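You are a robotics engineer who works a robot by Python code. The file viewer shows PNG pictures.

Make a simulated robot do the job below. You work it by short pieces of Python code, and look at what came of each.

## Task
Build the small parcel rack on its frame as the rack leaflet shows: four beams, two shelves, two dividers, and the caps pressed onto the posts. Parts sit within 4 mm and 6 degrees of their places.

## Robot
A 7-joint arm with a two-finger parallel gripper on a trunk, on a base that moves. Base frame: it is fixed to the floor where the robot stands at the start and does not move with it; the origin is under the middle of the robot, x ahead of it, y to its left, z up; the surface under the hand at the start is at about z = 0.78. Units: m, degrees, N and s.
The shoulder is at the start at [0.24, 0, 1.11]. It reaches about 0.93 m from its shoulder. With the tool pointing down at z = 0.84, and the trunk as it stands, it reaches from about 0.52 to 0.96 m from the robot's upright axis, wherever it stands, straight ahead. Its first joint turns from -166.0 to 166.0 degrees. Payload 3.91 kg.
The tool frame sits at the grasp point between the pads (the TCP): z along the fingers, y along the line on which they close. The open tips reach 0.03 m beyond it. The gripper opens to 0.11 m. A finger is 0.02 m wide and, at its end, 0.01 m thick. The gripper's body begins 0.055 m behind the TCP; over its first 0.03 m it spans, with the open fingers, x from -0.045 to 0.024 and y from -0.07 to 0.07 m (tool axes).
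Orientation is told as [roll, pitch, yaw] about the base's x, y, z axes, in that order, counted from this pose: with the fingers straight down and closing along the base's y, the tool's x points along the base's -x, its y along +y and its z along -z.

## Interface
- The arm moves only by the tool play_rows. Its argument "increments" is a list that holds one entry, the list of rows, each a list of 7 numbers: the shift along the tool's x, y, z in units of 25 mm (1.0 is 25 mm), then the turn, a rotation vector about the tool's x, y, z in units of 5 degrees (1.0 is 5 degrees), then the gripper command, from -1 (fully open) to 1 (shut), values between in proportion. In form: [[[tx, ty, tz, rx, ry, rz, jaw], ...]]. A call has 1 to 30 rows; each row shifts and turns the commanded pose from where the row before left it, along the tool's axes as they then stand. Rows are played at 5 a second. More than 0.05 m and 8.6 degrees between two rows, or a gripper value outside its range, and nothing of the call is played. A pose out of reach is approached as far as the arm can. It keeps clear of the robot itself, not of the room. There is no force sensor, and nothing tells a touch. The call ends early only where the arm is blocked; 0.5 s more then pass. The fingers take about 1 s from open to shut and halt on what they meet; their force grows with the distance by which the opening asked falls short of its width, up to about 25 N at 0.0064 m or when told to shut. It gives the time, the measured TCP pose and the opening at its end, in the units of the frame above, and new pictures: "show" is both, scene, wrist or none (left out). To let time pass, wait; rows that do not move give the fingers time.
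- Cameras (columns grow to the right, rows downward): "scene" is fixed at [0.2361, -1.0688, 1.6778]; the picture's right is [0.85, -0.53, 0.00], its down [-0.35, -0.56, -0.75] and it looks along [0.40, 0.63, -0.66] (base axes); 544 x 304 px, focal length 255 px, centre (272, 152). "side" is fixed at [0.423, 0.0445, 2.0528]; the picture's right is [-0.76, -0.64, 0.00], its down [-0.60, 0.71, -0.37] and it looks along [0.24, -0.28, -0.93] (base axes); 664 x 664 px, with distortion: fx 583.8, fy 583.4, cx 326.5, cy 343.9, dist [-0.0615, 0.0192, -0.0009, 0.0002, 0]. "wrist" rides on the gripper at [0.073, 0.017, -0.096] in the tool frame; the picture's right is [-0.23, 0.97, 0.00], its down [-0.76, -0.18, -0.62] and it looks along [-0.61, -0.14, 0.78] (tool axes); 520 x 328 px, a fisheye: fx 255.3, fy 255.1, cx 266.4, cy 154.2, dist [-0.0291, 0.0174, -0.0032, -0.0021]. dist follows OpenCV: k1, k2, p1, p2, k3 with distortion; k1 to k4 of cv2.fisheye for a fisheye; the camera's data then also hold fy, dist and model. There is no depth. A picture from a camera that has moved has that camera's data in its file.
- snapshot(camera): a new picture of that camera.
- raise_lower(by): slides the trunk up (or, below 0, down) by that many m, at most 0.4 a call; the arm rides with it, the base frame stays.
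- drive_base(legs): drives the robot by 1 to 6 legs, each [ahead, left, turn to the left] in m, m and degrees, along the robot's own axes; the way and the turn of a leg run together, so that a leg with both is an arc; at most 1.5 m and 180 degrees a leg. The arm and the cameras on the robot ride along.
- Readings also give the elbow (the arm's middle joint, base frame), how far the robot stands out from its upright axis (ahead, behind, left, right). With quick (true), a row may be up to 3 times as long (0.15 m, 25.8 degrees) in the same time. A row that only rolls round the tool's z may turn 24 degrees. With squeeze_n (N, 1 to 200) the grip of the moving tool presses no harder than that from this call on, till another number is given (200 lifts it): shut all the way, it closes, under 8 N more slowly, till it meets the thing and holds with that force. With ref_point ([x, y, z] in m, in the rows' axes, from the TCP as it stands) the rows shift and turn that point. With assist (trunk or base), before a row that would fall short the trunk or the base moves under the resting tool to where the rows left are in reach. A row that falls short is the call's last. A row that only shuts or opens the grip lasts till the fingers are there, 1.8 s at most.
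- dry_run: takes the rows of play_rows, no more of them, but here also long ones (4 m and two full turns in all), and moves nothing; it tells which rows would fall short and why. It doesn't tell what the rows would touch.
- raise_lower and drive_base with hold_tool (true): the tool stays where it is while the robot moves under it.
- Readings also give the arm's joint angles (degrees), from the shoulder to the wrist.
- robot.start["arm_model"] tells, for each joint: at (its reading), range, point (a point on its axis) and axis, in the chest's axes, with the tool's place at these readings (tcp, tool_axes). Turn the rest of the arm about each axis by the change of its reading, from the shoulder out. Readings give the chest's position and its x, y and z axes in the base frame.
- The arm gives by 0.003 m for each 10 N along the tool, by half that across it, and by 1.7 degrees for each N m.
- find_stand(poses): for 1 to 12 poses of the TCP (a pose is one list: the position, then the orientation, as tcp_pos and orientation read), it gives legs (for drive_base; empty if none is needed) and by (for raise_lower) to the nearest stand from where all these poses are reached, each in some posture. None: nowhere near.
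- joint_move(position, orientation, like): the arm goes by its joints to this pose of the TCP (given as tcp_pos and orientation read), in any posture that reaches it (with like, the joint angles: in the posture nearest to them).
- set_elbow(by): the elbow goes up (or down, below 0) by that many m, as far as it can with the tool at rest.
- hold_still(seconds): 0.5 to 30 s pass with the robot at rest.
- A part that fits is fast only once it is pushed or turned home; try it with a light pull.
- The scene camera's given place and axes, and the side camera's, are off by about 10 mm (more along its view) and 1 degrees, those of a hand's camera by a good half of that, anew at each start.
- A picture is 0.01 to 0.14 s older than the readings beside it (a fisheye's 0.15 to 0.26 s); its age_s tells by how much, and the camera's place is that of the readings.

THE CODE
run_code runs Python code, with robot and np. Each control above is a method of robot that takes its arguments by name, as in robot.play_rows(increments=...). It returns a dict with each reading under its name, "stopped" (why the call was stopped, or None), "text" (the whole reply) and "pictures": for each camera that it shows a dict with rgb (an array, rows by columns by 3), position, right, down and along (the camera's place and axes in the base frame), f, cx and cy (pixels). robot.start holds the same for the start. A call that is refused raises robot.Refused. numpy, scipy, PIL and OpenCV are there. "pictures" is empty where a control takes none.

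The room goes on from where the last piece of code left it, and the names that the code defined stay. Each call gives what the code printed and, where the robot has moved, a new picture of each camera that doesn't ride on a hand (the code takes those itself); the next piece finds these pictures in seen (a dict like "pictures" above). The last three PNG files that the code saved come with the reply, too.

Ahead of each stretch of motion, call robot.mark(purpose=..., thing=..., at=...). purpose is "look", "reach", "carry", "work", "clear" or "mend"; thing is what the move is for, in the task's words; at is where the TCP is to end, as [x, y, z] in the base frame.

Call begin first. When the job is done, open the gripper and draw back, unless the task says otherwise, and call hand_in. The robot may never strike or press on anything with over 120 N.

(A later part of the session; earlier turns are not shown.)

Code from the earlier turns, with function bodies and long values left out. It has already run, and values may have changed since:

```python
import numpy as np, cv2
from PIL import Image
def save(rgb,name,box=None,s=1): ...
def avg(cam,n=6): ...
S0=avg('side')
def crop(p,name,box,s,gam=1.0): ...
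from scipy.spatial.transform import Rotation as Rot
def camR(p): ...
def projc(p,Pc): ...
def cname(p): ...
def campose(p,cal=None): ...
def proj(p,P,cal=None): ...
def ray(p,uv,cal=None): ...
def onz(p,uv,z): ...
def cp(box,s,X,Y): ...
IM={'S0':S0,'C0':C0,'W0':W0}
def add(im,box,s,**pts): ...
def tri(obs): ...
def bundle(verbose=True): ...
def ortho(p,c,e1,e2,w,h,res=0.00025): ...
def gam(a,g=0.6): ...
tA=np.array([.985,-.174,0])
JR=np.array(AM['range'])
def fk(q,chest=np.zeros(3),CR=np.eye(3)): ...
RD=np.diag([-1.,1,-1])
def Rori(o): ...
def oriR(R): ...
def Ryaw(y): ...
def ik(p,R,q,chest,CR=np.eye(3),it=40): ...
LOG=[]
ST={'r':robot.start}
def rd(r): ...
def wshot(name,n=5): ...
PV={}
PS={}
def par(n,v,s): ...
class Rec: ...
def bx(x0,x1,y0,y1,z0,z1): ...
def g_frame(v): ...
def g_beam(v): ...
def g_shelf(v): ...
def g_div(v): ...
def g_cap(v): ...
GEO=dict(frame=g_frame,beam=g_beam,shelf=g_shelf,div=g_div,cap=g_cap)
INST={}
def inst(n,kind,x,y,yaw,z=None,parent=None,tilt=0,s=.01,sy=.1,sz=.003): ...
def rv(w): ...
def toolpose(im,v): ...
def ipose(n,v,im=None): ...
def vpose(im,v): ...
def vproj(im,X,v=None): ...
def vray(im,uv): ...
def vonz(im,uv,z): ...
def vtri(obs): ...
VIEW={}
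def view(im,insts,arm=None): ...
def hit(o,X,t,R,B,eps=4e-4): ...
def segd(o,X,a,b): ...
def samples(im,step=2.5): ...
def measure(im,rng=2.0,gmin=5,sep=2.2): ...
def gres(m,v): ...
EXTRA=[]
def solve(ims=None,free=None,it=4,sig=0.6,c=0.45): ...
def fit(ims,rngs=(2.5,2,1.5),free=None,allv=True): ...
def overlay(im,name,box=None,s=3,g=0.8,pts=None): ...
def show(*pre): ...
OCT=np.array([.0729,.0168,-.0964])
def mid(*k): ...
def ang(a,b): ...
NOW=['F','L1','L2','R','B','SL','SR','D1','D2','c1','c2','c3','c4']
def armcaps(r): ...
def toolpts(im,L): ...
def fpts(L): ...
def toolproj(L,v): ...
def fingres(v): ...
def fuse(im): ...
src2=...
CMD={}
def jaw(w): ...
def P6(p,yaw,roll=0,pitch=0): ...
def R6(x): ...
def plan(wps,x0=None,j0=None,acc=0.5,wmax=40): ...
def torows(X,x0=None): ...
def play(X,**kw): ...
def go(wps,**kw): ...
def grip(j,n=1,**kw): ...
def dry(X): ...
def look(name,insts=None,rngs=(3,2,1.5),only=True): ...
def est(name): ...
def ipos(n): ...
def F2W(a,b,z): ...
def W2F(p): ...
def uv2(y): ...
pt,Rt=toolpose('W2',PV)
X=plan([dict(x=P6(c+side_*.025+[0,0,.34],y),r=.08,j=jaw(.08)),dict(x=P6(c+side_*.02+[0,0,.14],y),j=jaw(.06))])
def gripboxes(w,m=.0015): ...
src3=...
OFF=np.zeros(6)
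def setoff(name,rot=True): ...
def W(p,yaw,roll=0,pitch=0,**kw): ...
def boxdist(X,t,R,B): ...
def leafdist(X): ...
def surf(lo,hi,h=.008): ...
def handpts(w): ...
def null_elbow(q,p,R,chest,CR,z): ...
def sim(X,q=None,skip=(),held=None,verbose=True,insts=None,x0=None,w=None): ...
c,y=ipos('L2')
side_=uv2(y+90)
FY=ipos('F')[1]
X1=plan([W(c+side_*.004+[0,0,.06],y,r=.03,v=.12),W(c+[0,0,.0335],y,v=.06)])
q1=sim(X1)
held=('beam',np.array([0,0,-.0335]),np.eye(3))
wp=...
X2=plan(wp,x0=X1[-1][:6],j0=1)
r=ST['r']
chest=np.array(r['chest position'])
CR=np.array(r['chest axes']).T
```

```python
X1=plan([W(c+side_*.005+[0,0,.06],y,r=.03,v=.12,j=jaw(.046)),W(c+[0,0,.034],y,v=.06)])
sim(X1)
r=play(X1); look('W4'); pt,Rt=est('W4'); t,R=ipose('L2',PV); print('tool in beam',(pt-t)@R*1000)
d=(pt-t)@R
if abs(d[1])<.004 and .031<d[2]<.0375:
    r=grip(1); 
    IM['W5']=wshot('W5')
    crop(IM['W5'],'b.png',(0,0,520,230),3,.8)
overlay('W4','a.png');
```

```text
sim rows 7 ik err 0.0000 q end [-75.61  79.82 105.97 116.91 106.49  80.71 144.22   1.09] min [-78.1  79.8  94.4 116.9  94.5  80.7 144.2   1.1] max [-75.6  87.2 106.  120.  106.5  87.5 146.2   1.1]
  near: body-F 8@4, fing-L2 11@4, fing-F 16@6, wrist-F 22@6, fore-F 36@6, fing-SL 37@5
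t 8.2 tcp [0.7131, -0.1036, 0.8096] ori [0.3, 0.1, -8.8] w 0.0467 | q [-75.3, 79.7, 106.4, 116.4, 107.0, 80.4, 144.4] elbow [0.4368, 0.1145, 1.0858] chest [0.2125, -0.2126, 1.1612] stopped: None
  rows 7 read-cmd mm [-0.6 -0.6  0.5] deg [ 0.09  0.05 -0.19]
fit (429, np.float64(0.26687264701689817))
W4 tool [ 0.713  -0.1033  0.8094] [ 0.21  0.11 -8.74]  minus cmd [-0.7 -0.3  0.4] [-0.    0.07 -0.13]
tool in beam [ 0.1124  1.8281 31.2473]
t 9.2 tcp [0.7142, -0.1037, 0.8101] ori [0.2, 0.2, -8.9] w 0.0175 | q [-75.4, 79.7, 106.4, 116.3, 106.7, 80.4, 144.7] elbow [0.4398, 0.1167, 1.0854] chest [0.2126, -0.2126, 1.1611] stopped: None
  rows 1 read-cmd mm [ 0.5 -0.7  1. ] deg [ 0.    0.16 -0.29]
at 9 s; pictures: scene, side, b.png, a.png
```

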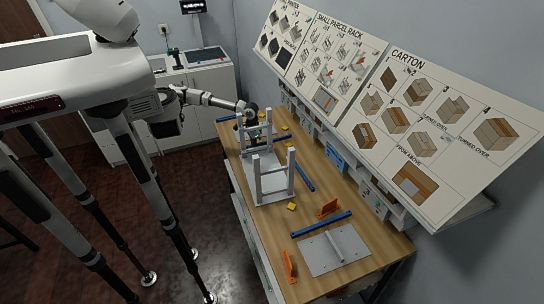

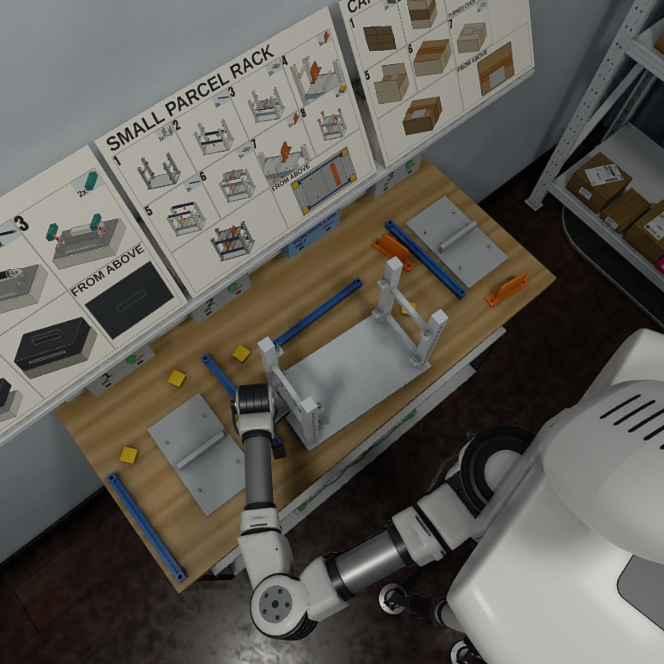

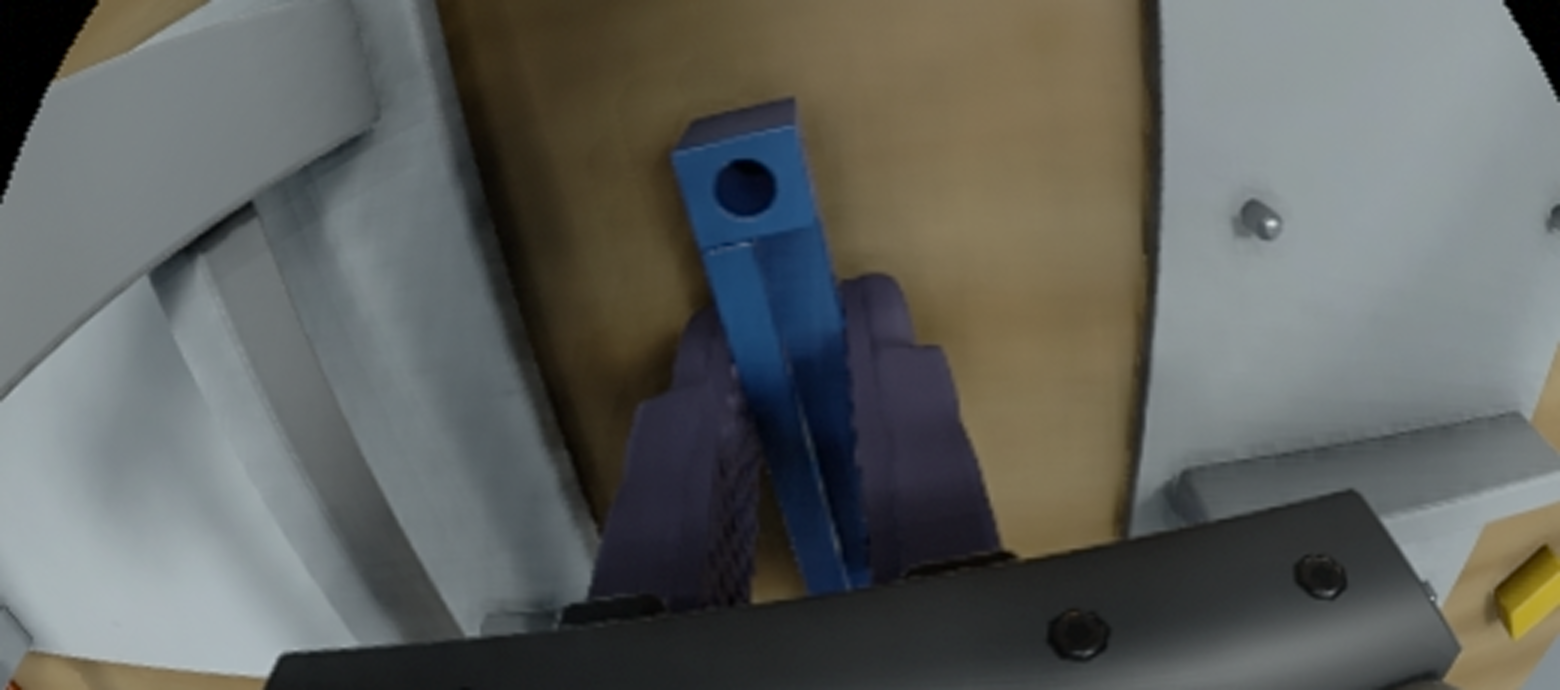

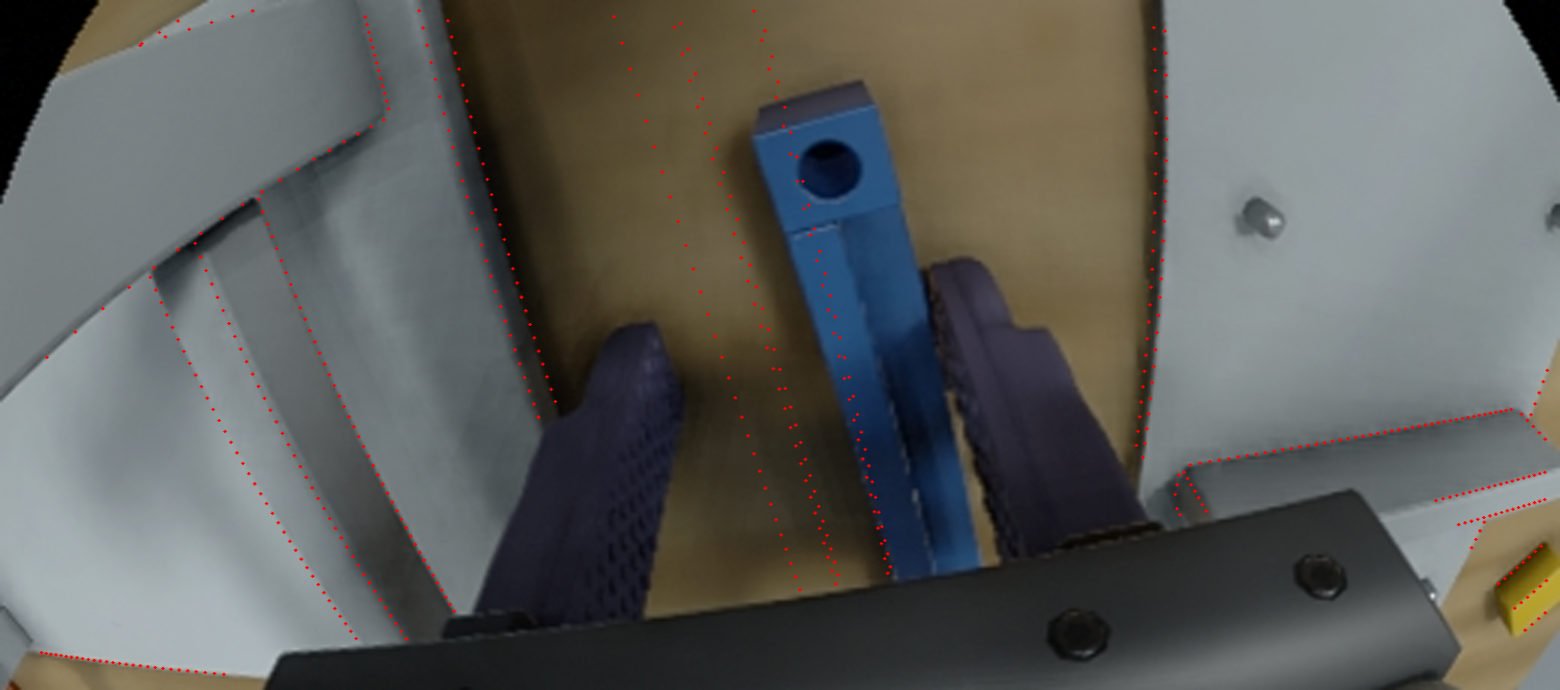

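```python
S2=avg('side'); IM['S2']=S2
hole=vonz('W4',cp((0,0),3,829,168),PV['zt']+PV['b_h']); h5=vonz('W4',cp((0,0),3,745,187),PV['zt']+PV['b_h']); far=vonz('S0',(205.5,358.5),PV['zt']+PV['b_h'])
print(hole,h5,far,np.linalg.norm(far-h5))
d=far-h5; yb=np.degrees(np.arctan2(d[1],d[0])); print(yb)
inst('L2b','beam',*(hole+uv2(yb)*PV['b_p'])[:2],yb); inst('L2c','beam',*(h5+uv2(yb)*PV['b_p'])[:2],yb)
view('W4',[n if n!='L2' else 'L2b' for n in NOW]); NOW[NOW.index('L2')]='L2c'
IM['W5']['cmd']=CMD['x'].copy(); fuse('W5'); view('W5',NOW); view('S2',NOW,armcaps(ST['r']))
fit(['W4','W5','S2'],(4,3,2),free=lambda k:k[:3] in('W4.','W5.','L2b','L2c'),allv=False)
fit(list(VIEW),(2,1.5))
show('zt','wrist','f_','b_','s_','F.','L2','W3','W4','W5'); est('W4');pt,Rt=est('W5'); t,R=ipose('L2c',PV); print((pt-t)@R*1000)
overlay('W5','a.png');overlay('S2','b.png',(100,180,540,590),3);
dd=np.abs(S2['rgb'].astype(int)-S0['rgb'].astype(int)).sum(2); Image.fromarray(np.clip(dd*2,0,255).astype(np.uint8)).save('c.png')
```

```text
[ 0.6786 -0.0856  0.799 ] [ 0.6768 -0.0977  0.799 ] [ 0.9282 -0.1365  0.799 ] 0.2543510046898825
-8.785982650300454
fit (1159, np.float64(0.26230928299542366))
fit (9675, np.float64(0.1364270468334271))
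zt=779.00(1.33)
wrist.c0=-0.84(0.26) wrist.c1=3.37(0.55) wrist.c2=4.72(1.27) wrist.c3=0.13(0.04) wrist.c4=0.40(0.08) wrist.c5=-0.10(0.09)
f_ha=91.45(0.15) f_hb=171.24(0.27) f_t=9.65(0.17) f_pa=69.92(0.12) f_pb=149.66(0.23) f_pw=11.73(0.03) f_H=272.88(0.45) f_zl=65.87(0.40) f_zu=211.10(0.43) f_bw=9.94(0.16) f_bi=120.54(0.26) f_bt=6.69(0.40) f_cl=55.64(0.19) f_cu=185.93(0.31) f_cw=5.44(0.04) f_ch=14.70(0.08)
b_L=135.73(0.24) b_w=8.87(0.04) b_h=20.96(0.15) b_l=120.27(0.24) b_hl=14.65(0.16) b_yl=-1.32(0.11) b_r=4.08(0.06) b_p=128.28(0.21) b_py=0.04(0.09)
s_w=69.45(0.12) s_L=118.02(0.20) s_t=5.22(0.17) s_rl=59.40(0.22) s_rw=5.55(0.06) s_rh=31.31(0.19)
F.x=655.90(0.77) F.y=-319.04(0.52) F.yaw=-15.14(0.12)
L2.x=712.82(0.72) L2.y=-105.74(0.38) L2.yaw=-8.78(0.13) L2b.x=806.58(0.75) L2b.y=-97.52(0.52) L2b.yaw=-5.16(0.18) L2c.x=803.53(0.75) L2c.y=-117.54(0.47) L2c.yaw=-9.22(0.14)
W3.t0=-0.20(0.32) W3.r0=0.02(0.03) W3.t1=0.60(0.33) W3.r1=0.05(0.04) W3.t2=1.56(0.32) W3.r2=-0.04(0.03)
W4.t0=-0.30(0.32) W4.r0=-0.02(0.04) W4.t1=-0.14(0.32) W4.r1=-0.03(0.04) W4.t2=0.01(0.38) W4.r2=-0.00(0.04)
W5.t0=-0.36(0.32) W5.r0=-0.10(0.04) W5.t1=1.10(0.32) W5.r1=-0.03(0.04) W5.t2=-0.41(0.38) W5.r2=0.08(0.04)
W4 tool [ 0.7135 -0.1038  0.8101] [ 0.26  0.04 -8.82]  minus cmd [-0.2 -0.8  1. ] [ 0.04 -0.   -0.21]
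W5 tool [ 0.7135 -0.1029  0.8099] [ 0.08  0.15 -8.85]  minus cmd [-0.2  0.1  0.8] [-0.13  0.12 -0.24]
[-91.2116   0.042   30.8875]
at 9 s; pictures: a.png, b.png, c.png
```

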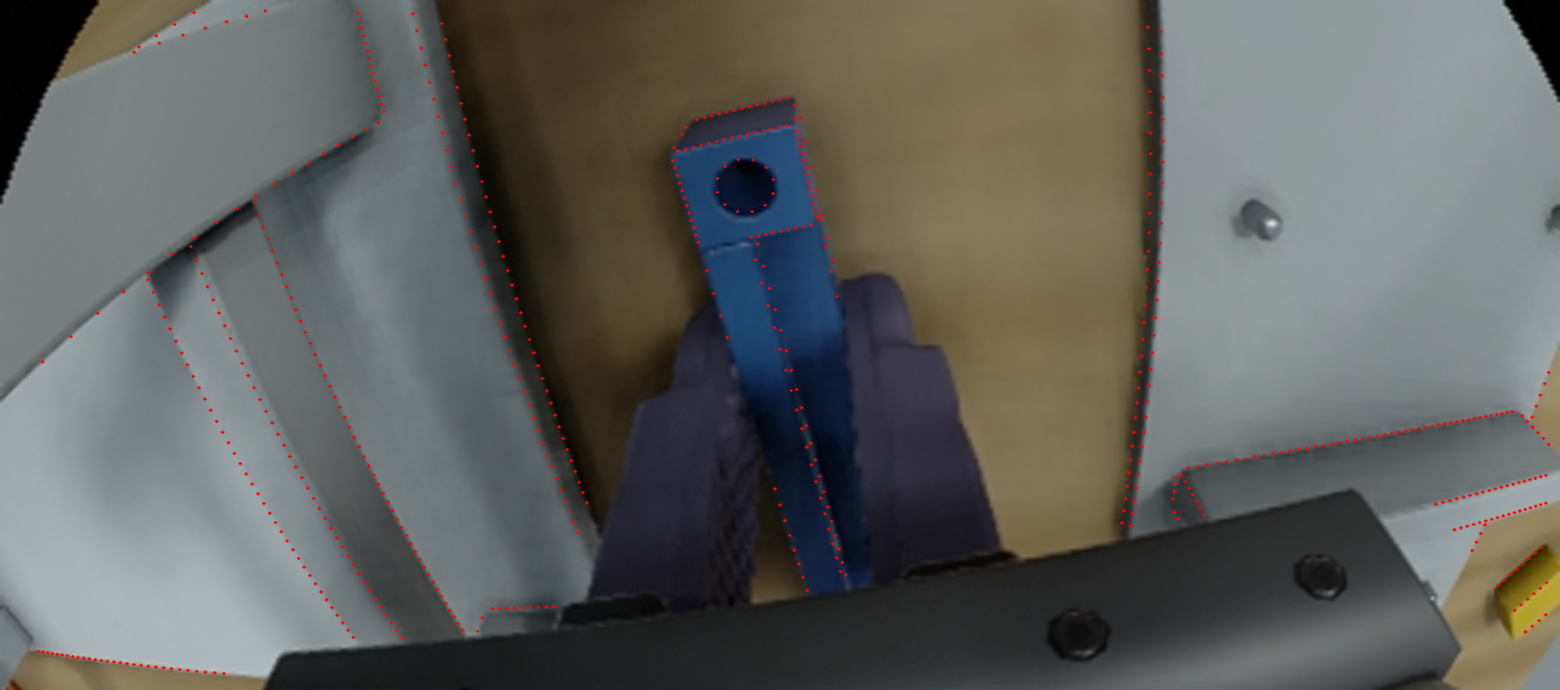

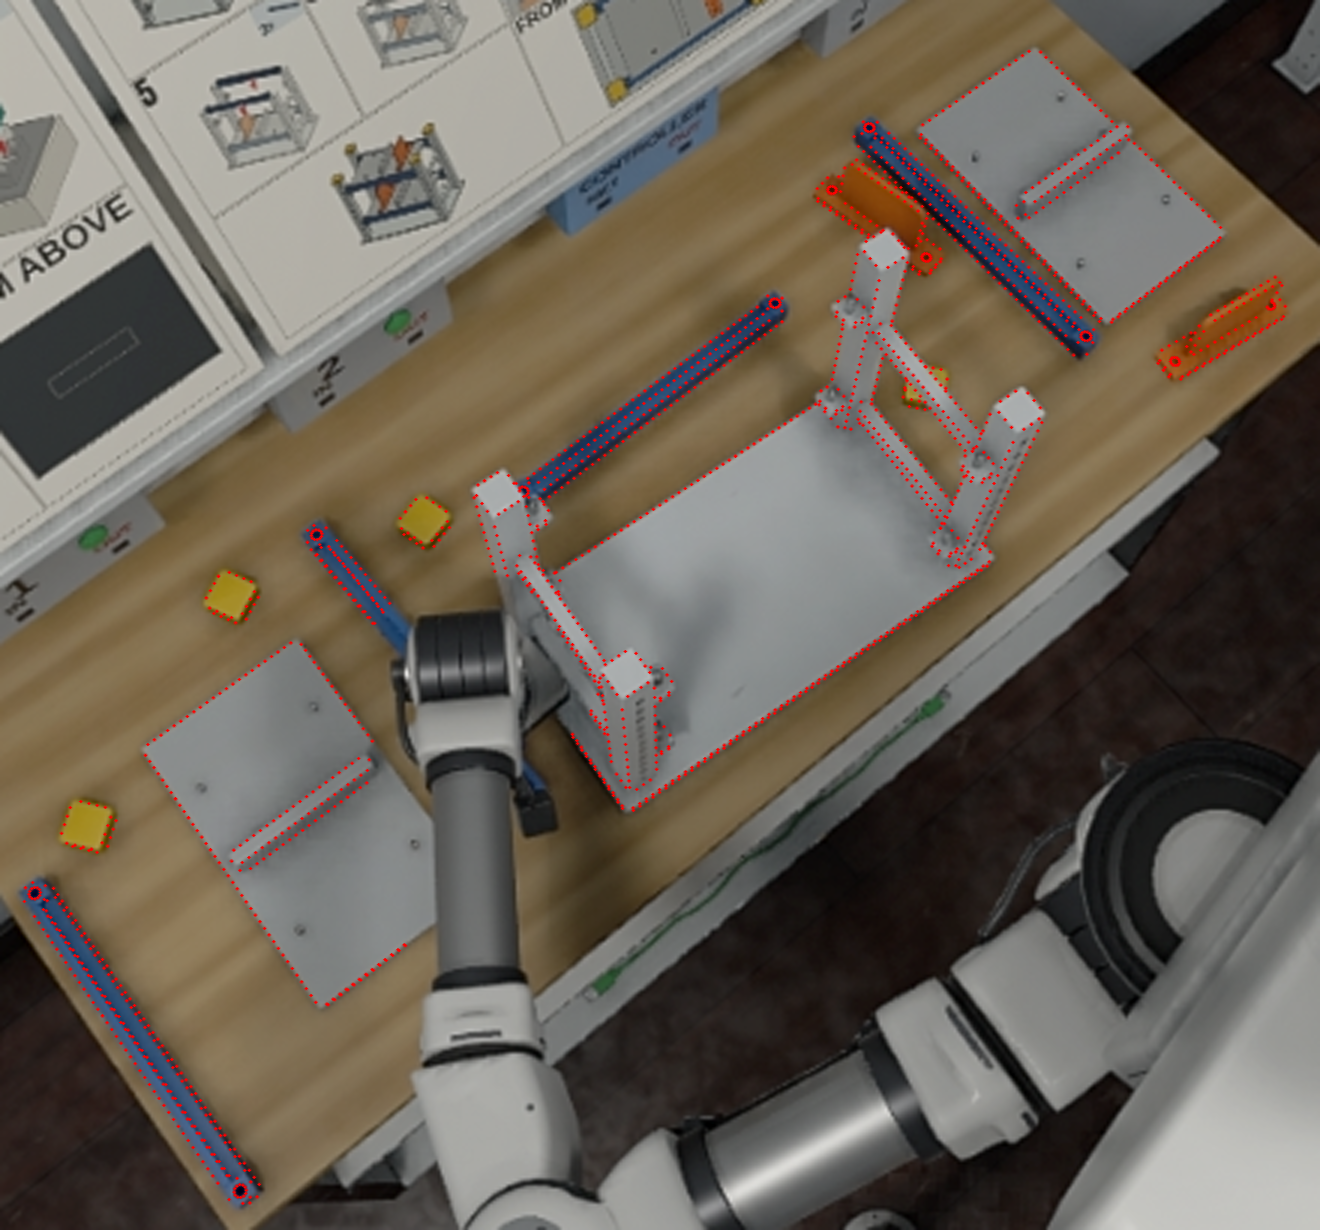

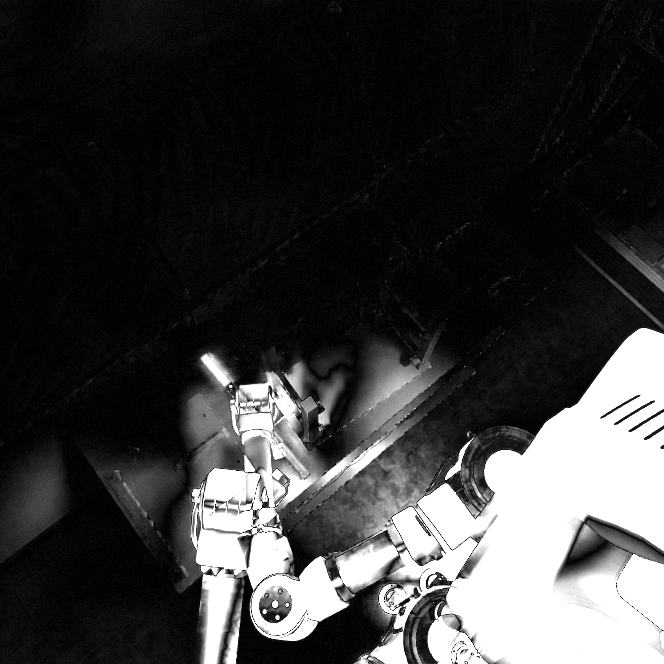

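```python
OFF[:]=[-.0002,-.0004,.0009,0,0.05,-.2]
c,y=ipos('L2c'); side_=uv2(y+90); c0=CMD['x'][:3]+OFF[:3]
X1=np.vstack([[np.r_[CMD['x'],jaw(.04)]],plan([W(c0+uv2(y)*.02+[0,0,.006]+side_*.002,y,r=.015,v=.1),W(c-uv2(y)*.015+[0,0,.037]+side_*.002,y,r=.015,v=.1),W(c+[0,0,.033],y,v=.04)],j0=jaw(.04))])
sim(X1)
robot.mark(purpose='mend',thing='first beam',at=[float(u) for u in c+[0,0,.033]])
r=play(X1); look('W6'); pt,Rt=est('W6'); t,R=ipose('L2c',PV); print('tool in beam',(pt-t)@R*1000)
overlay('W6','a.png');
```

```text
sim rows 8 ik err 0.0000 q end [-62.32  78.76 101.62  99.16 103.11  80.56 149.76   1.08] min [-75.2  78.8 101.6  99.2 103.1  80.4 144.5   1.1] max [-62.3  79.7 106.5 116.1 106.9  80.8 149.8   1.1]
  near: fing-L2c 9@4, body-F 9@7, fing-F 21@0, wrist-F 22@4, fore-F 28@4, fing-SL 32@5
t 11.7 tcp [0.8023, -0.1176, 0.8105] ori [-0.1, -0.1, -8.9] w 0.0407 | q [-62.6, 78.9, 101.8, 99.5, 103.1, 80.3, 149.4] elbow [0.5047, 0.0789, 1.0797] chest [0.2135, -0.2121, 1.1585] stopped: None
  rows 8 read-cmd mm [-1.4 -0.5 -0.6] deg [-0.11 -0.03  0.12]
fit (470, np.float64(0.27437489407074683))
W6 tool [ 0.8023 -0.1179  0.8106] [-0.1  -0.12 -8.91]  minus cmd [-1.4 -0.7 -0.5] [-0.11 -0.05  0.11]
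tool in beam [-1.1419 -0.5173 31.5686]
at 12 s; pictures: scene, side, a.png
```

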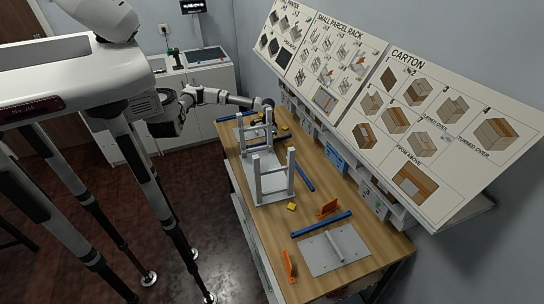

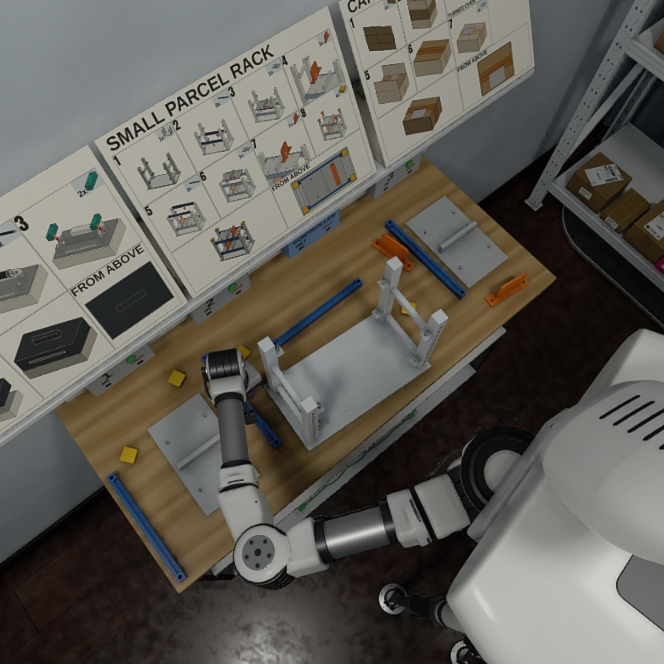

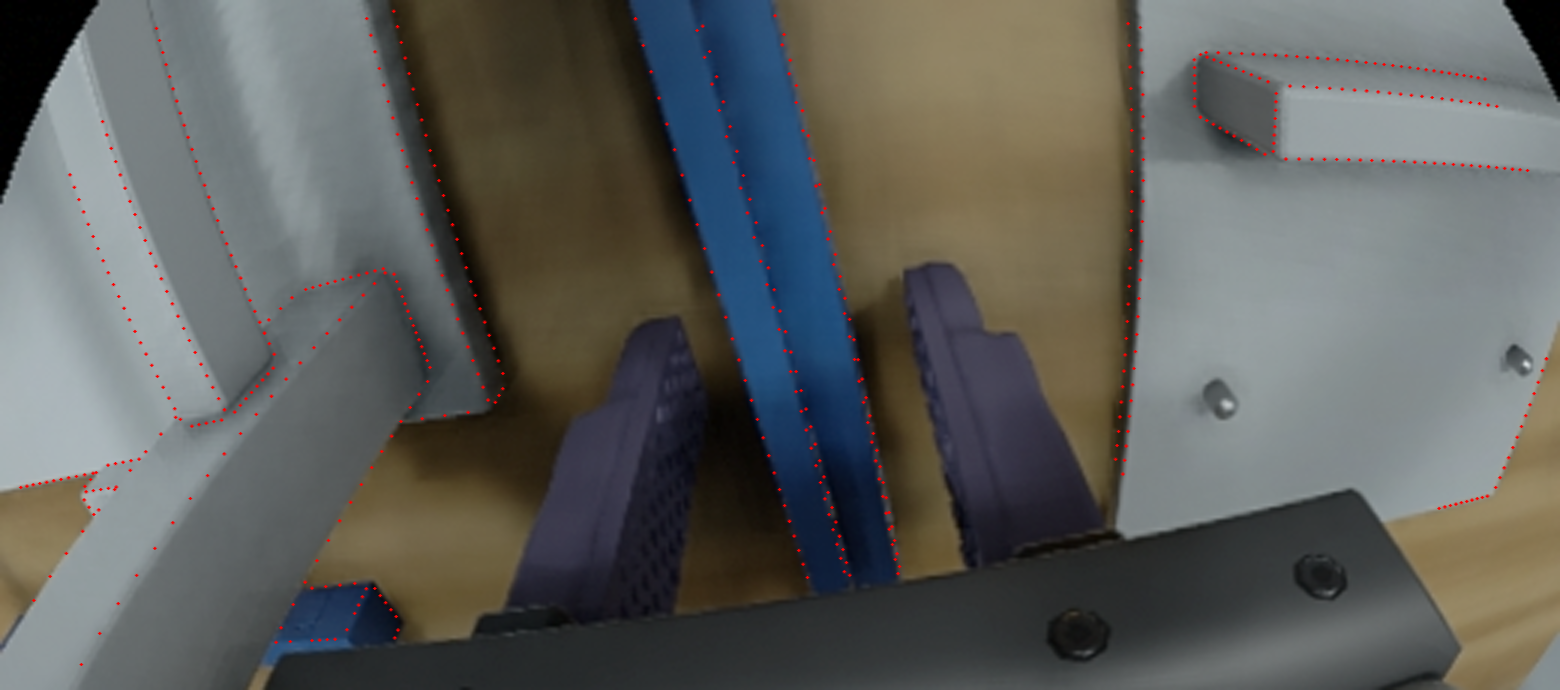

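```python
def mkheld(h,n,im,axis=0,sig=.0002):
    """in-hand copy h of the part n, gripped in the view im; tied to n along the fingers' free axis and in height"""
    pt,Rt=toolpose(im,PV); Rh=Rt@RD; t,R=ipose(n,PV); tl=(t-pt)@Rh; Rl=Rh.T@R; yl=np.degrees(np.arctan2(Rl[1,0],Rl[0,0]))
    inst(h,INST[n]['kind'],tl[0],0,np.round(yl/90)*90,z=tl[2],parent='tool',tilt=.004,s=.003,sy=.006,sz=.003); PS[h+'.y']=.0005
    def fn(v):
        t1,R1=ipose(h,v,im); t0,R0=ipose(n,v); Rq=toolpose(im,v)[1]
        return np.array([(t1-t0)@Rq[:,0]/sig,(t1[2]-t0[2])/.0003,R1[2,0]/.002,R1[2,1]/.002])*.6
    EXTRA.append(dict(fn=fn,w=np.ones(4),c=20,tag=h))
def sideshot(name,insts=None,tool=None):
    p=avg('side',3); IM[name]=p
    if tool: p['toolview']=tool
    view(name,insts or NOW,armcaps(ST['r'])); return p
def swap(a,b): NOW[NOW.index(a)]=b
r=grip(1)
look('W7',[n for n in NOW if n!='L2c']); mkheld('H1','L2c','W7'); swap('L2c','H1'); view('W7',NOW); sideshot('S3',tool='W7')
fit(['W6','W7','S3'],(2,1.5)); show('H1','L2c','W7','F.'); est('W7')
overlay('S3','a.png',(180,320,340,480),7)
def heldof(h):
    v=PV; return (INST[h]['kind'],np.array([v[h+'.x'],v[h+'.y'],v[h+'.z']]),rv([0,0,v[h+'.yaw']])@rv([v[h+'.rx'],v[h+'.ry'],0]))
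OFF[:]=[-.0006,-.0004,.0003,0,0,0]
c,y=ipos('L2c'); side_=uv2(y+90); FY=ipos('F')[1]
wp=[W(c+side_*.004+[0,0,.055],y,v=.08,r=.02),W(c+side_*.028-uv2(y)*.05+[0,0,.15],y),W(c+side_*.022-uv2(y)*.105+[0,0,.345],y,r=.035),W(F2W(0,0,.345),FY+90,r=.035),W(F2W(0,0,.25),FY+90,v=.12)]
X2=plan(wp); q=sim(X2,held=heldof('H1')); dry(X2)
```

```text
t 12.7 tcp [0.8022, -0.1178, 0.8105] ori [0.0, -0.1, -8.9] w 0.0176 | q [-62.6, 78.9, 101.8, 99.5, 103.1, 80.3, 149.3] elbow [0.5079, 0.0809, 1.0821] chest [0.2136, -0.2121, 1.1585] stopped: None
  rows 1 read-cmd mm [-1.5 -0.7 -0.6] deg [-0.01 -0.05  0.12]
fit (394, np.float64(0.27823387116300935))
fit (11726, np.float64(0.13886562919615722))
H1.x=0.74(0.64) H1.y=0.01(0.18) H1.yaw=-0.06(0.14) H1.z=-31.17(1.15) H1.rx=0.05(0.11) H1.ry=0.11(0.11)
L2c.x=803.93(0.66) L2c.y=-117.33(0.35) L2c.yaw=-9.13(0.11)
W7.t0=0.01(0.28) W7.r0=-0.06(0.04) W7.t1=-0.06(0.29) W7.r1=-0.03(0.05) W7.t2=-0.31(0.28) W7.r2=-0.02(0.04)
F.x=656.20(0.68) F.y=-319.05(0.46) F.yaw=-15.11(0.10)
W7 tool [ 0.8031 -0.1177  0.8103] [-0.07 -0.14 -8.9 ]  minus cmd [-0.7 -0.6 -0.8] [-0.08 -0.08  0.12]
sim rows 24 ik err 0.0000 q end [-51.19 120.99  90.75 130.3   65.79  70.03  30.13   1.34] min [-77.9  79.8  70.6 100.   55.1  70.   30.1   1.1] max [-51.2 124.  100.9 130.3 102.1 101.4 149.6   1.4]
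  near: body-F 10@0, wrist-F 25@0, held-leaf 27@9, fore-F 31@0, held-F 34@23
dry: every row is in reach
at 13 s; pictures: scene, side, a.png
```

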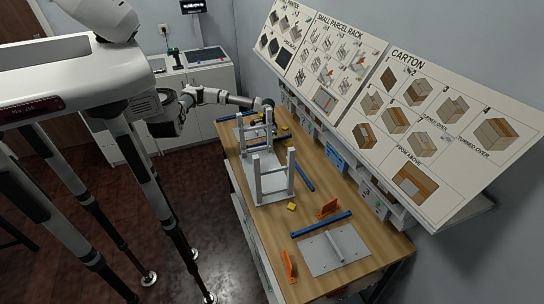

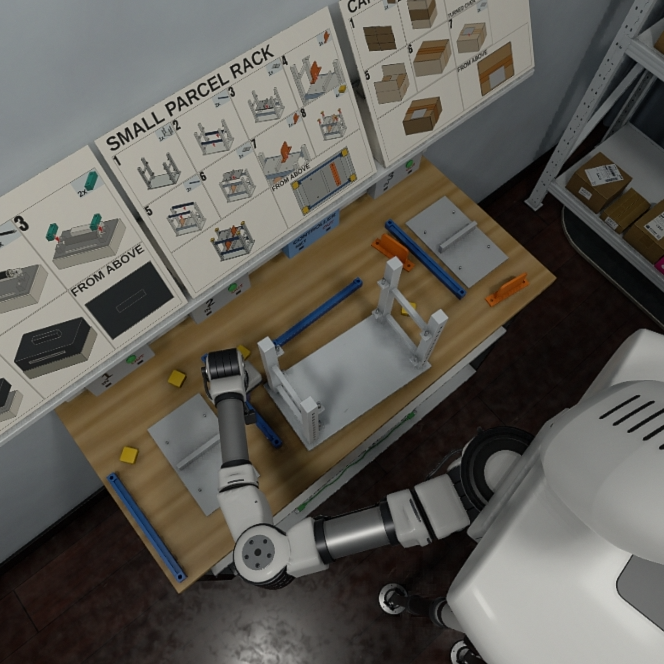

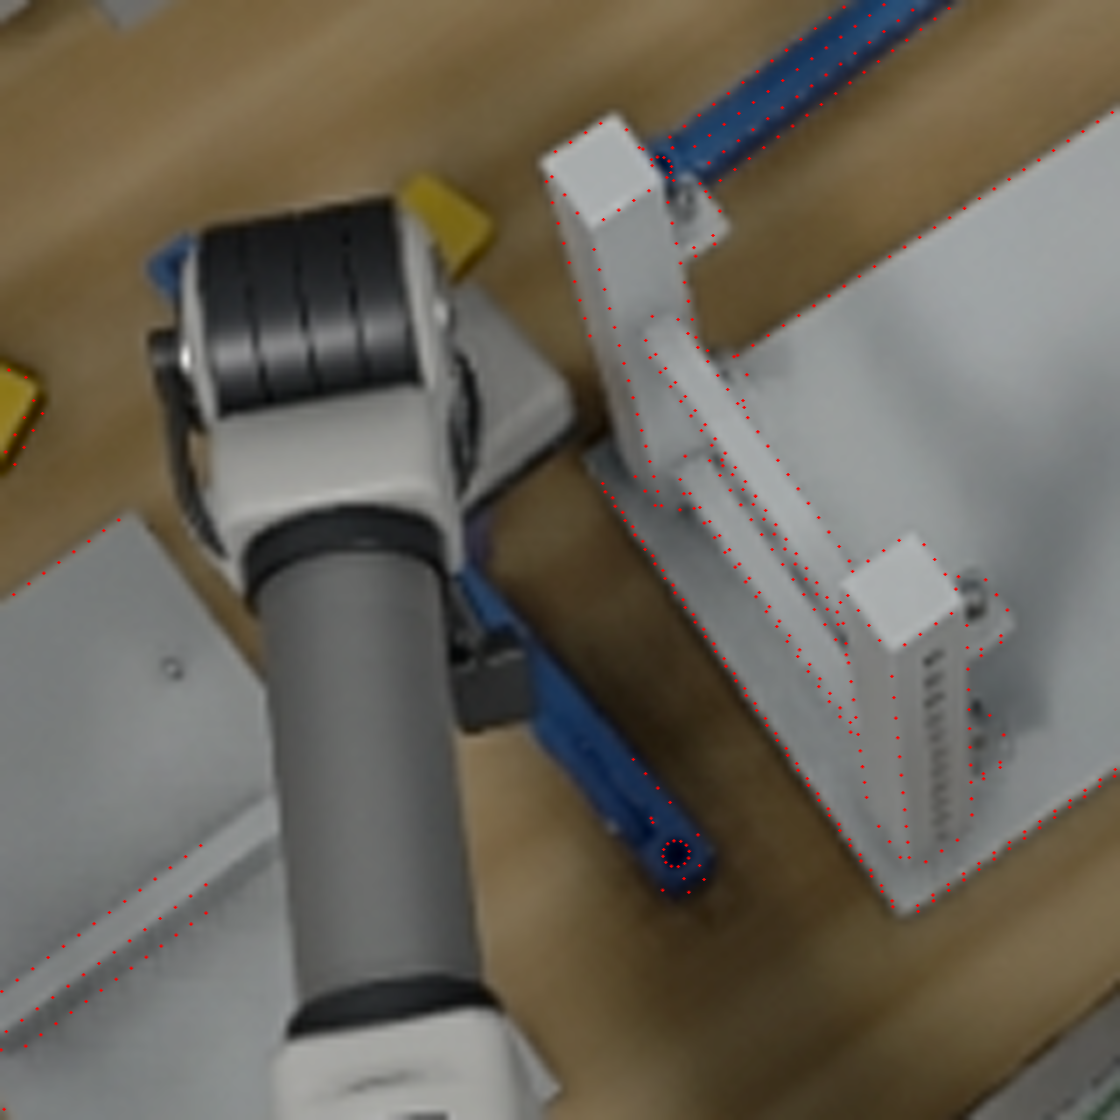

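```python
robot.mark(purpose='carry',thing='lower back beam',at=[float(u) for u in F2W(.07,0,PV['f_zl']+.031)])
r=play(X2); look('W8'); sideshot('S4',tool='W8'); est('W8')
fit(['W8','S4'],(2.5,2,1.5)); est('W8'); show('zt','wrist','H1','F.','f_')
overlay('W8','a.png'); overlay('S4','b.png',(240,230,470,460),5)
def relF(h,im):
    t,R=ipose(h,PV,im); t0,R0=ipose('F',PV); Rl=R0.T@R; e=Rot.from_matrix(Rl).as_euler('ZYX',degrees=True)
    print(h,'in frame: centre',((t-t0)@R0*1000).round(2),'yaw,pitch,roll',e.round(2)); return (t-t0)@R0,Rl
relF('H1','W8');
```

```text
t 18.6 tcp [0.656, -0.3185, 1.0292] ori [-0.1, -0.1, 75.1] w 0.0176 | q [-50.6, 105.7, 84.2, 130.4, 74.3, 84.3, 24.8] elbow [0.5601, 0.0291, 1.2627] chest [0.2144, -0.2118, 1.1612] stopped: None
  rows 24 read-cmd mm [-0.8  0.1  0.4] deg [ 0.07 -0.12  0.21]
fit (409, np.float64(0.19018180753595307))
W8 tool [ 0.6567 -0.3195  1.0282] [ 0.08 -0.06 74.79]  minus cmd [-0.1 -0.8 -0.6] [ 0.08  0.06 -0.1 ]
fit (12874, np.float64(0.13314671487380197))
W8 tool [ 0.6565 -0.3189  1.0285] [ 0.09 -0.08 74.85]  minus cmd [-0.3 -0.3 -0.3] [ 0.1   0.06 -0.04]
zt=780.14(1.03)
wrist.c0=-0.90(0.23) wrist.c1=3.32(0.53) wrist.c2=3.70(0.98) wrist.c3=0.11(0.03) wrist.c4=0.41(0.06) wrist.c5=-0.09(0.08)
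H1.x=0.20(0.50) H1.y=0.13(0.16) H1.yaw=-0.11(0.11) H1.z=-30.35(1.03) H1.rx=0.03(0.11) H1.ry=0.11(0.11)
F.x=655.70(0.48) F.y=-318.78(0.37) F.yaw=-15.08(0.10)
f_ha=91.56(0.12) f_hb=171.31(0.22) f_t=9.20(0.14) f_pa=69.93(0.09) f_pb=149.68(0.18) f_pw=11.71(0.03) f_H=272.80(0.38) f_zl=65.88(0.21) f_zu=211.00(0.37) f_bw=10.01(0.11) f_bi=120.48(0.21) f_bt=6.77(0.25) f_cl=55.52(0.16) f_cu=185.77(0.26) f_cw=5.45(0.04) f_ch=14.73(0.07)
H1 in frame: centre [  0.67   0.31 218.  ] yaw,pitch,roll [89.82  0.03  0.12]
at 19 s; pictures: scene, side, a.png, b.png
```

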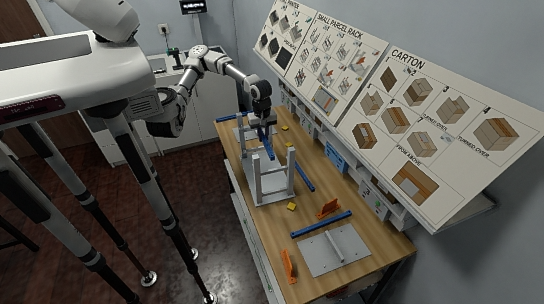

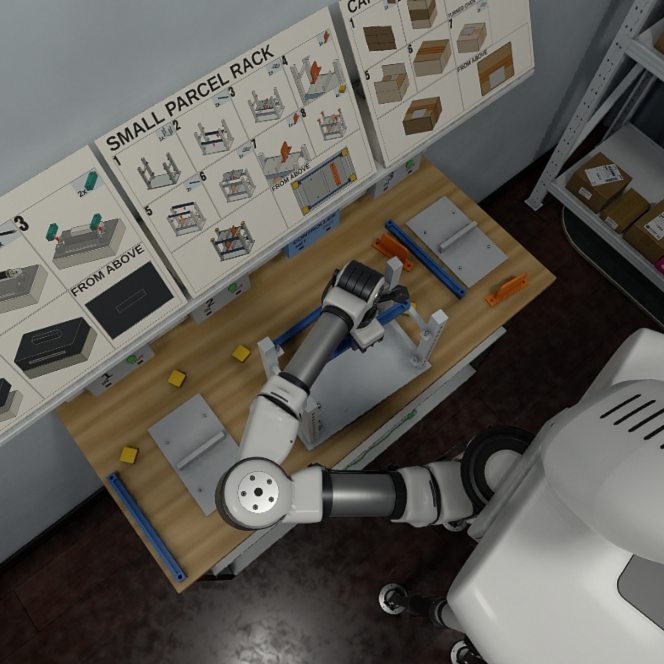

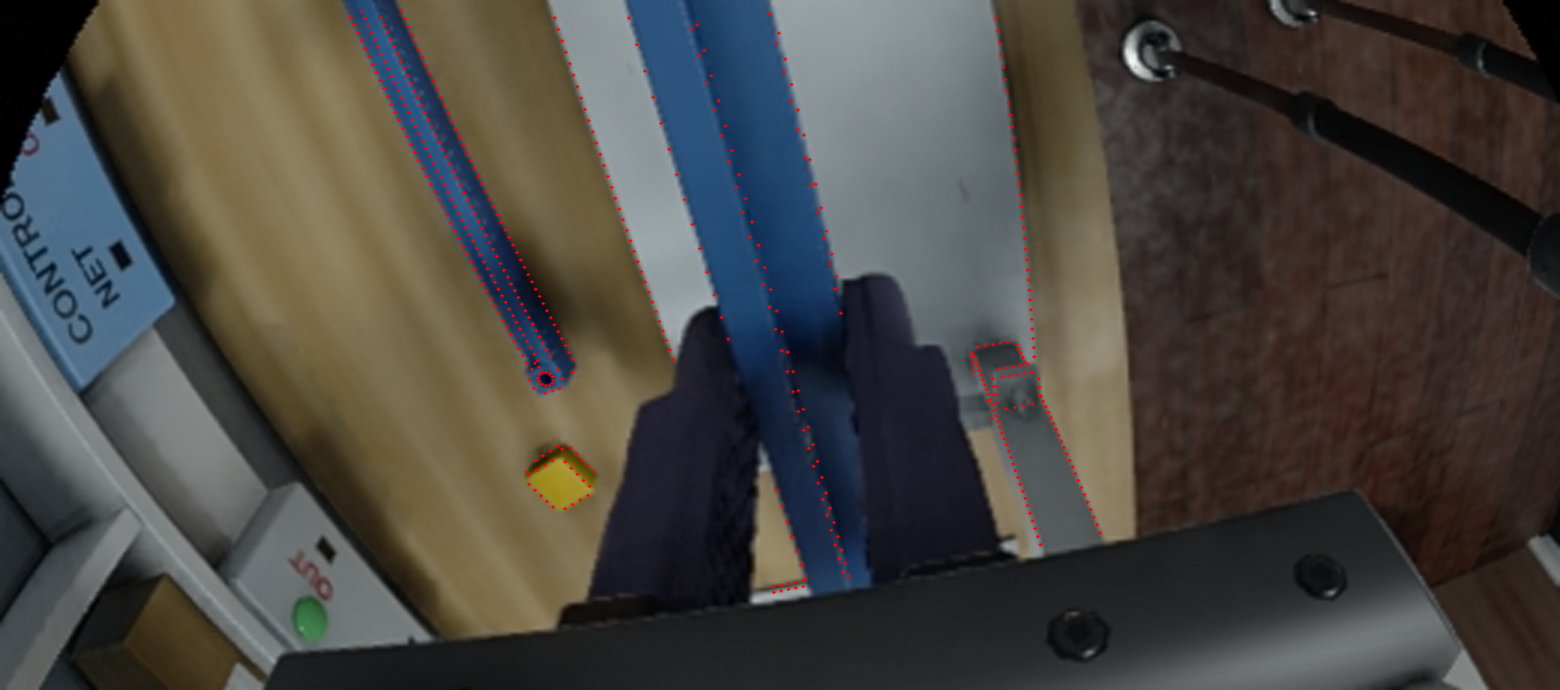

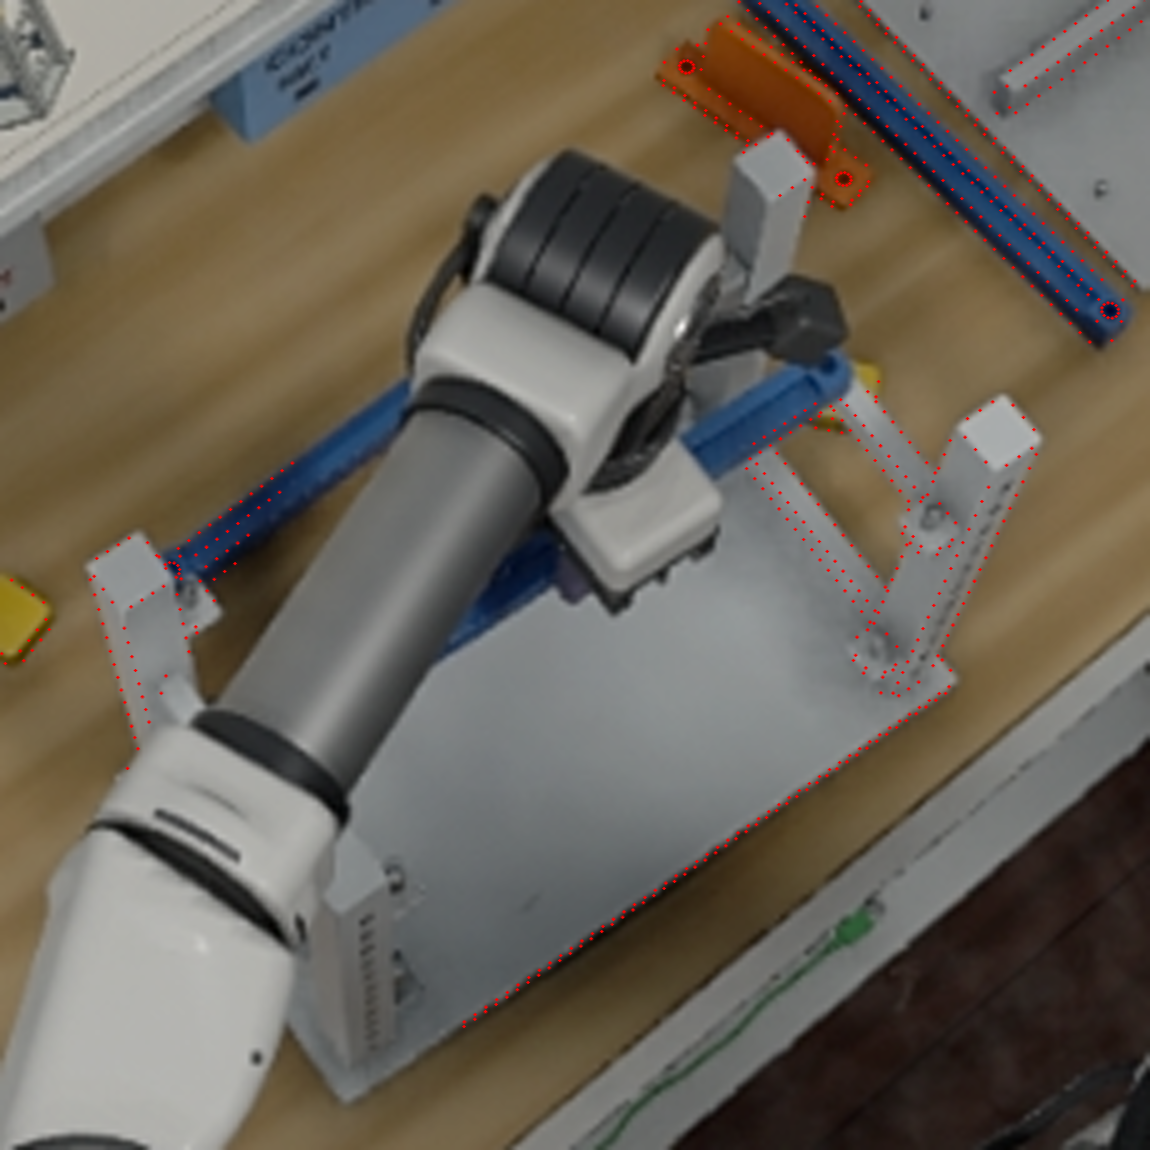

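```python
def toolfor(h,a,b,z,yaw,parent='F'):
    """tool pose6 that puts the held part h at (a,b,z,yaw) of the parent"""
    t0,R0=ipose(parent,PV); _,th,Rh=heldof(h); Rw=R0@rv([0,0,np.radians(yaw)]); Rt=Rw@Rh.T; p=t0+R0@np.array([a,b,z])-Rt@th
    o=oriR(Rt@RD); o[2]=CMD['x'][5]+(o[2]-CMD['x'][5]+180)%360-180; return np.r_[p,o]
def WH(h,a,b,z,yaw,parent='F',**kw): return dict(x=toolfor(h,a,b,z,yaw,parent)-OFF,**kw)
hp=lambda h,im:[ipose(h,PV,im)[0]+ipose(h,PV,im)[1]@np.array([s*PV['b_p'],0,PV['b_h']]) for s in(-1,1)]
overlay('S4','b.png',(380,270,440,330),14,pts=hp('H1','S4'))
OFF[:]=[-.0003,-.0003,-.0002,0,0,0]
X=plan([WH('H1',0.005,0,.15,90,v=.12,r=.03),WH('H1',.035,0,.10,90,v=.08,r=.01),WH('H1',.042,0,.092,90,v=.03)])
sim(X,held=heldof('H1'))
```

```text
sim rows 9 ik err 0.0000 q end [-43.45  96.76 102.48 123.48  91.27  75.98  25.12   1.2 ] min [-50.1  96.8  85.8 123.5  75.9  76.   23.1   1.2] max [-43.4 105.  102.5 131.1  91.3  83.4  25.1   1.3]
  near: held-F 8@8, cam-F 25@8
at 19 s; pictures: b.png
```

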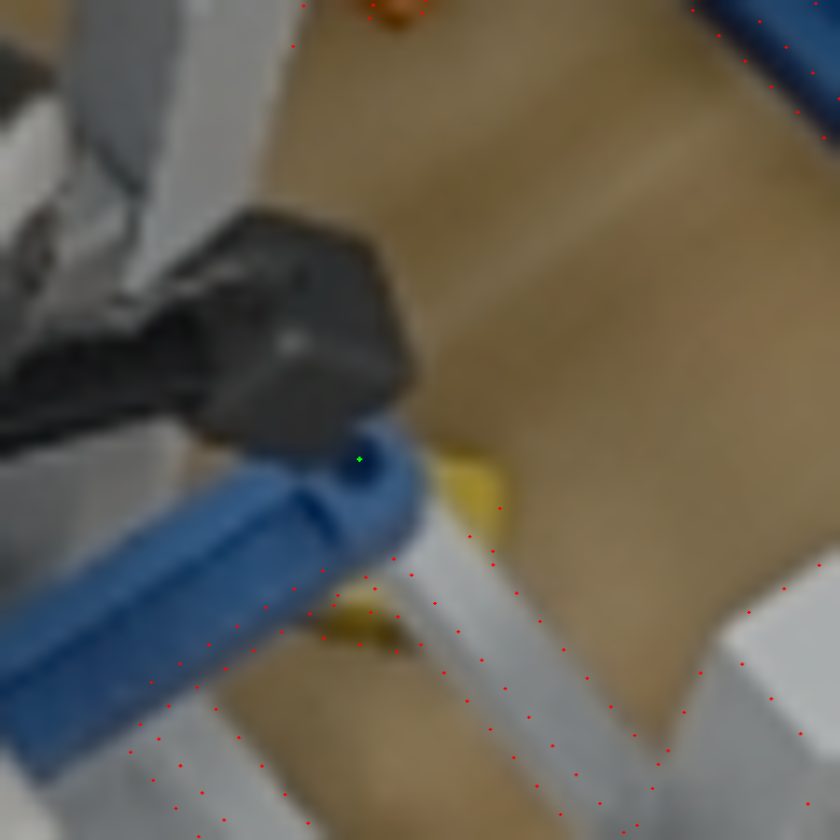

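```python
r=play(X); look('W9'); sideshot('S5',tool='W9'); est('W9')
fit(['W9','S5'],(2,1.5)); est('W9'); relF('H1','W9'); show('H1','F.','W9')
overlay('W9','a.png'); overlay('S5','b.png',(240,230,470,460),5,pts=hp('H1','S5'))
C=avg('scene',3); crop(C,'c.png',(220,90,320,220),9,.8);
```

```text
t 20.8 tcp [0.6963, -0.3289, 0.9023] ori [0.0, -0.1, 75.0] w 0.0176 | q [-43.7, 97.0, 102.5, 123.3, 90.9, 75.9, 25.6] elbow [0.5976, 0.0091, 1.1957] chest [0.2145, -0.212, 1.1612] stopped: None
  rows 9 read-cmd mm [-0.3  0.8 -0.4] deg [ 0.    0.03 -0.03]
fit (316, np.float64(0.17197390044762895))
W9 tool [ 0.6958 -0.3281  0.9028] [-0.01 -0.1  75.11]  minus cmd [-0.8  1.6  0.1] [-0.    0.03  0.07]
fit (13926, np.float64(0.12840537184453604))
W9 tool [ 0.6959 -0.3285  0.9029] [ 0.01 -0.09 75.09]  minus cmd [-0.7  1.1  0.2] [-0.    0.04  0.05]
H1 in frame: centre [40.97  1.45 92.4 ] yaw,pitch,roll [90.06  0.02  0.01]
H1.x=0.34(0.45) H1.y=0.08(0.15) H1.yaw=-0.10(0.11) H1.z=-30.62(0.99) H1.rx=0.00(0.10) H1.ry=0.11(0.11)
F.x=655.97(0.40) F.y=-318.89(0.35) F.yaw=-15.07(0.09)
W9.t0=-0.32(0.36) W9.r0=-0.05(0.06) W9.t1=0.35(0.44) W9.r1=-0.05(0.06) W9.t2=-0.32(0.26) W9.r2=0.07(0.05)
at 21 s; pictures: scene, side, a.png, b.png, c.png
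```

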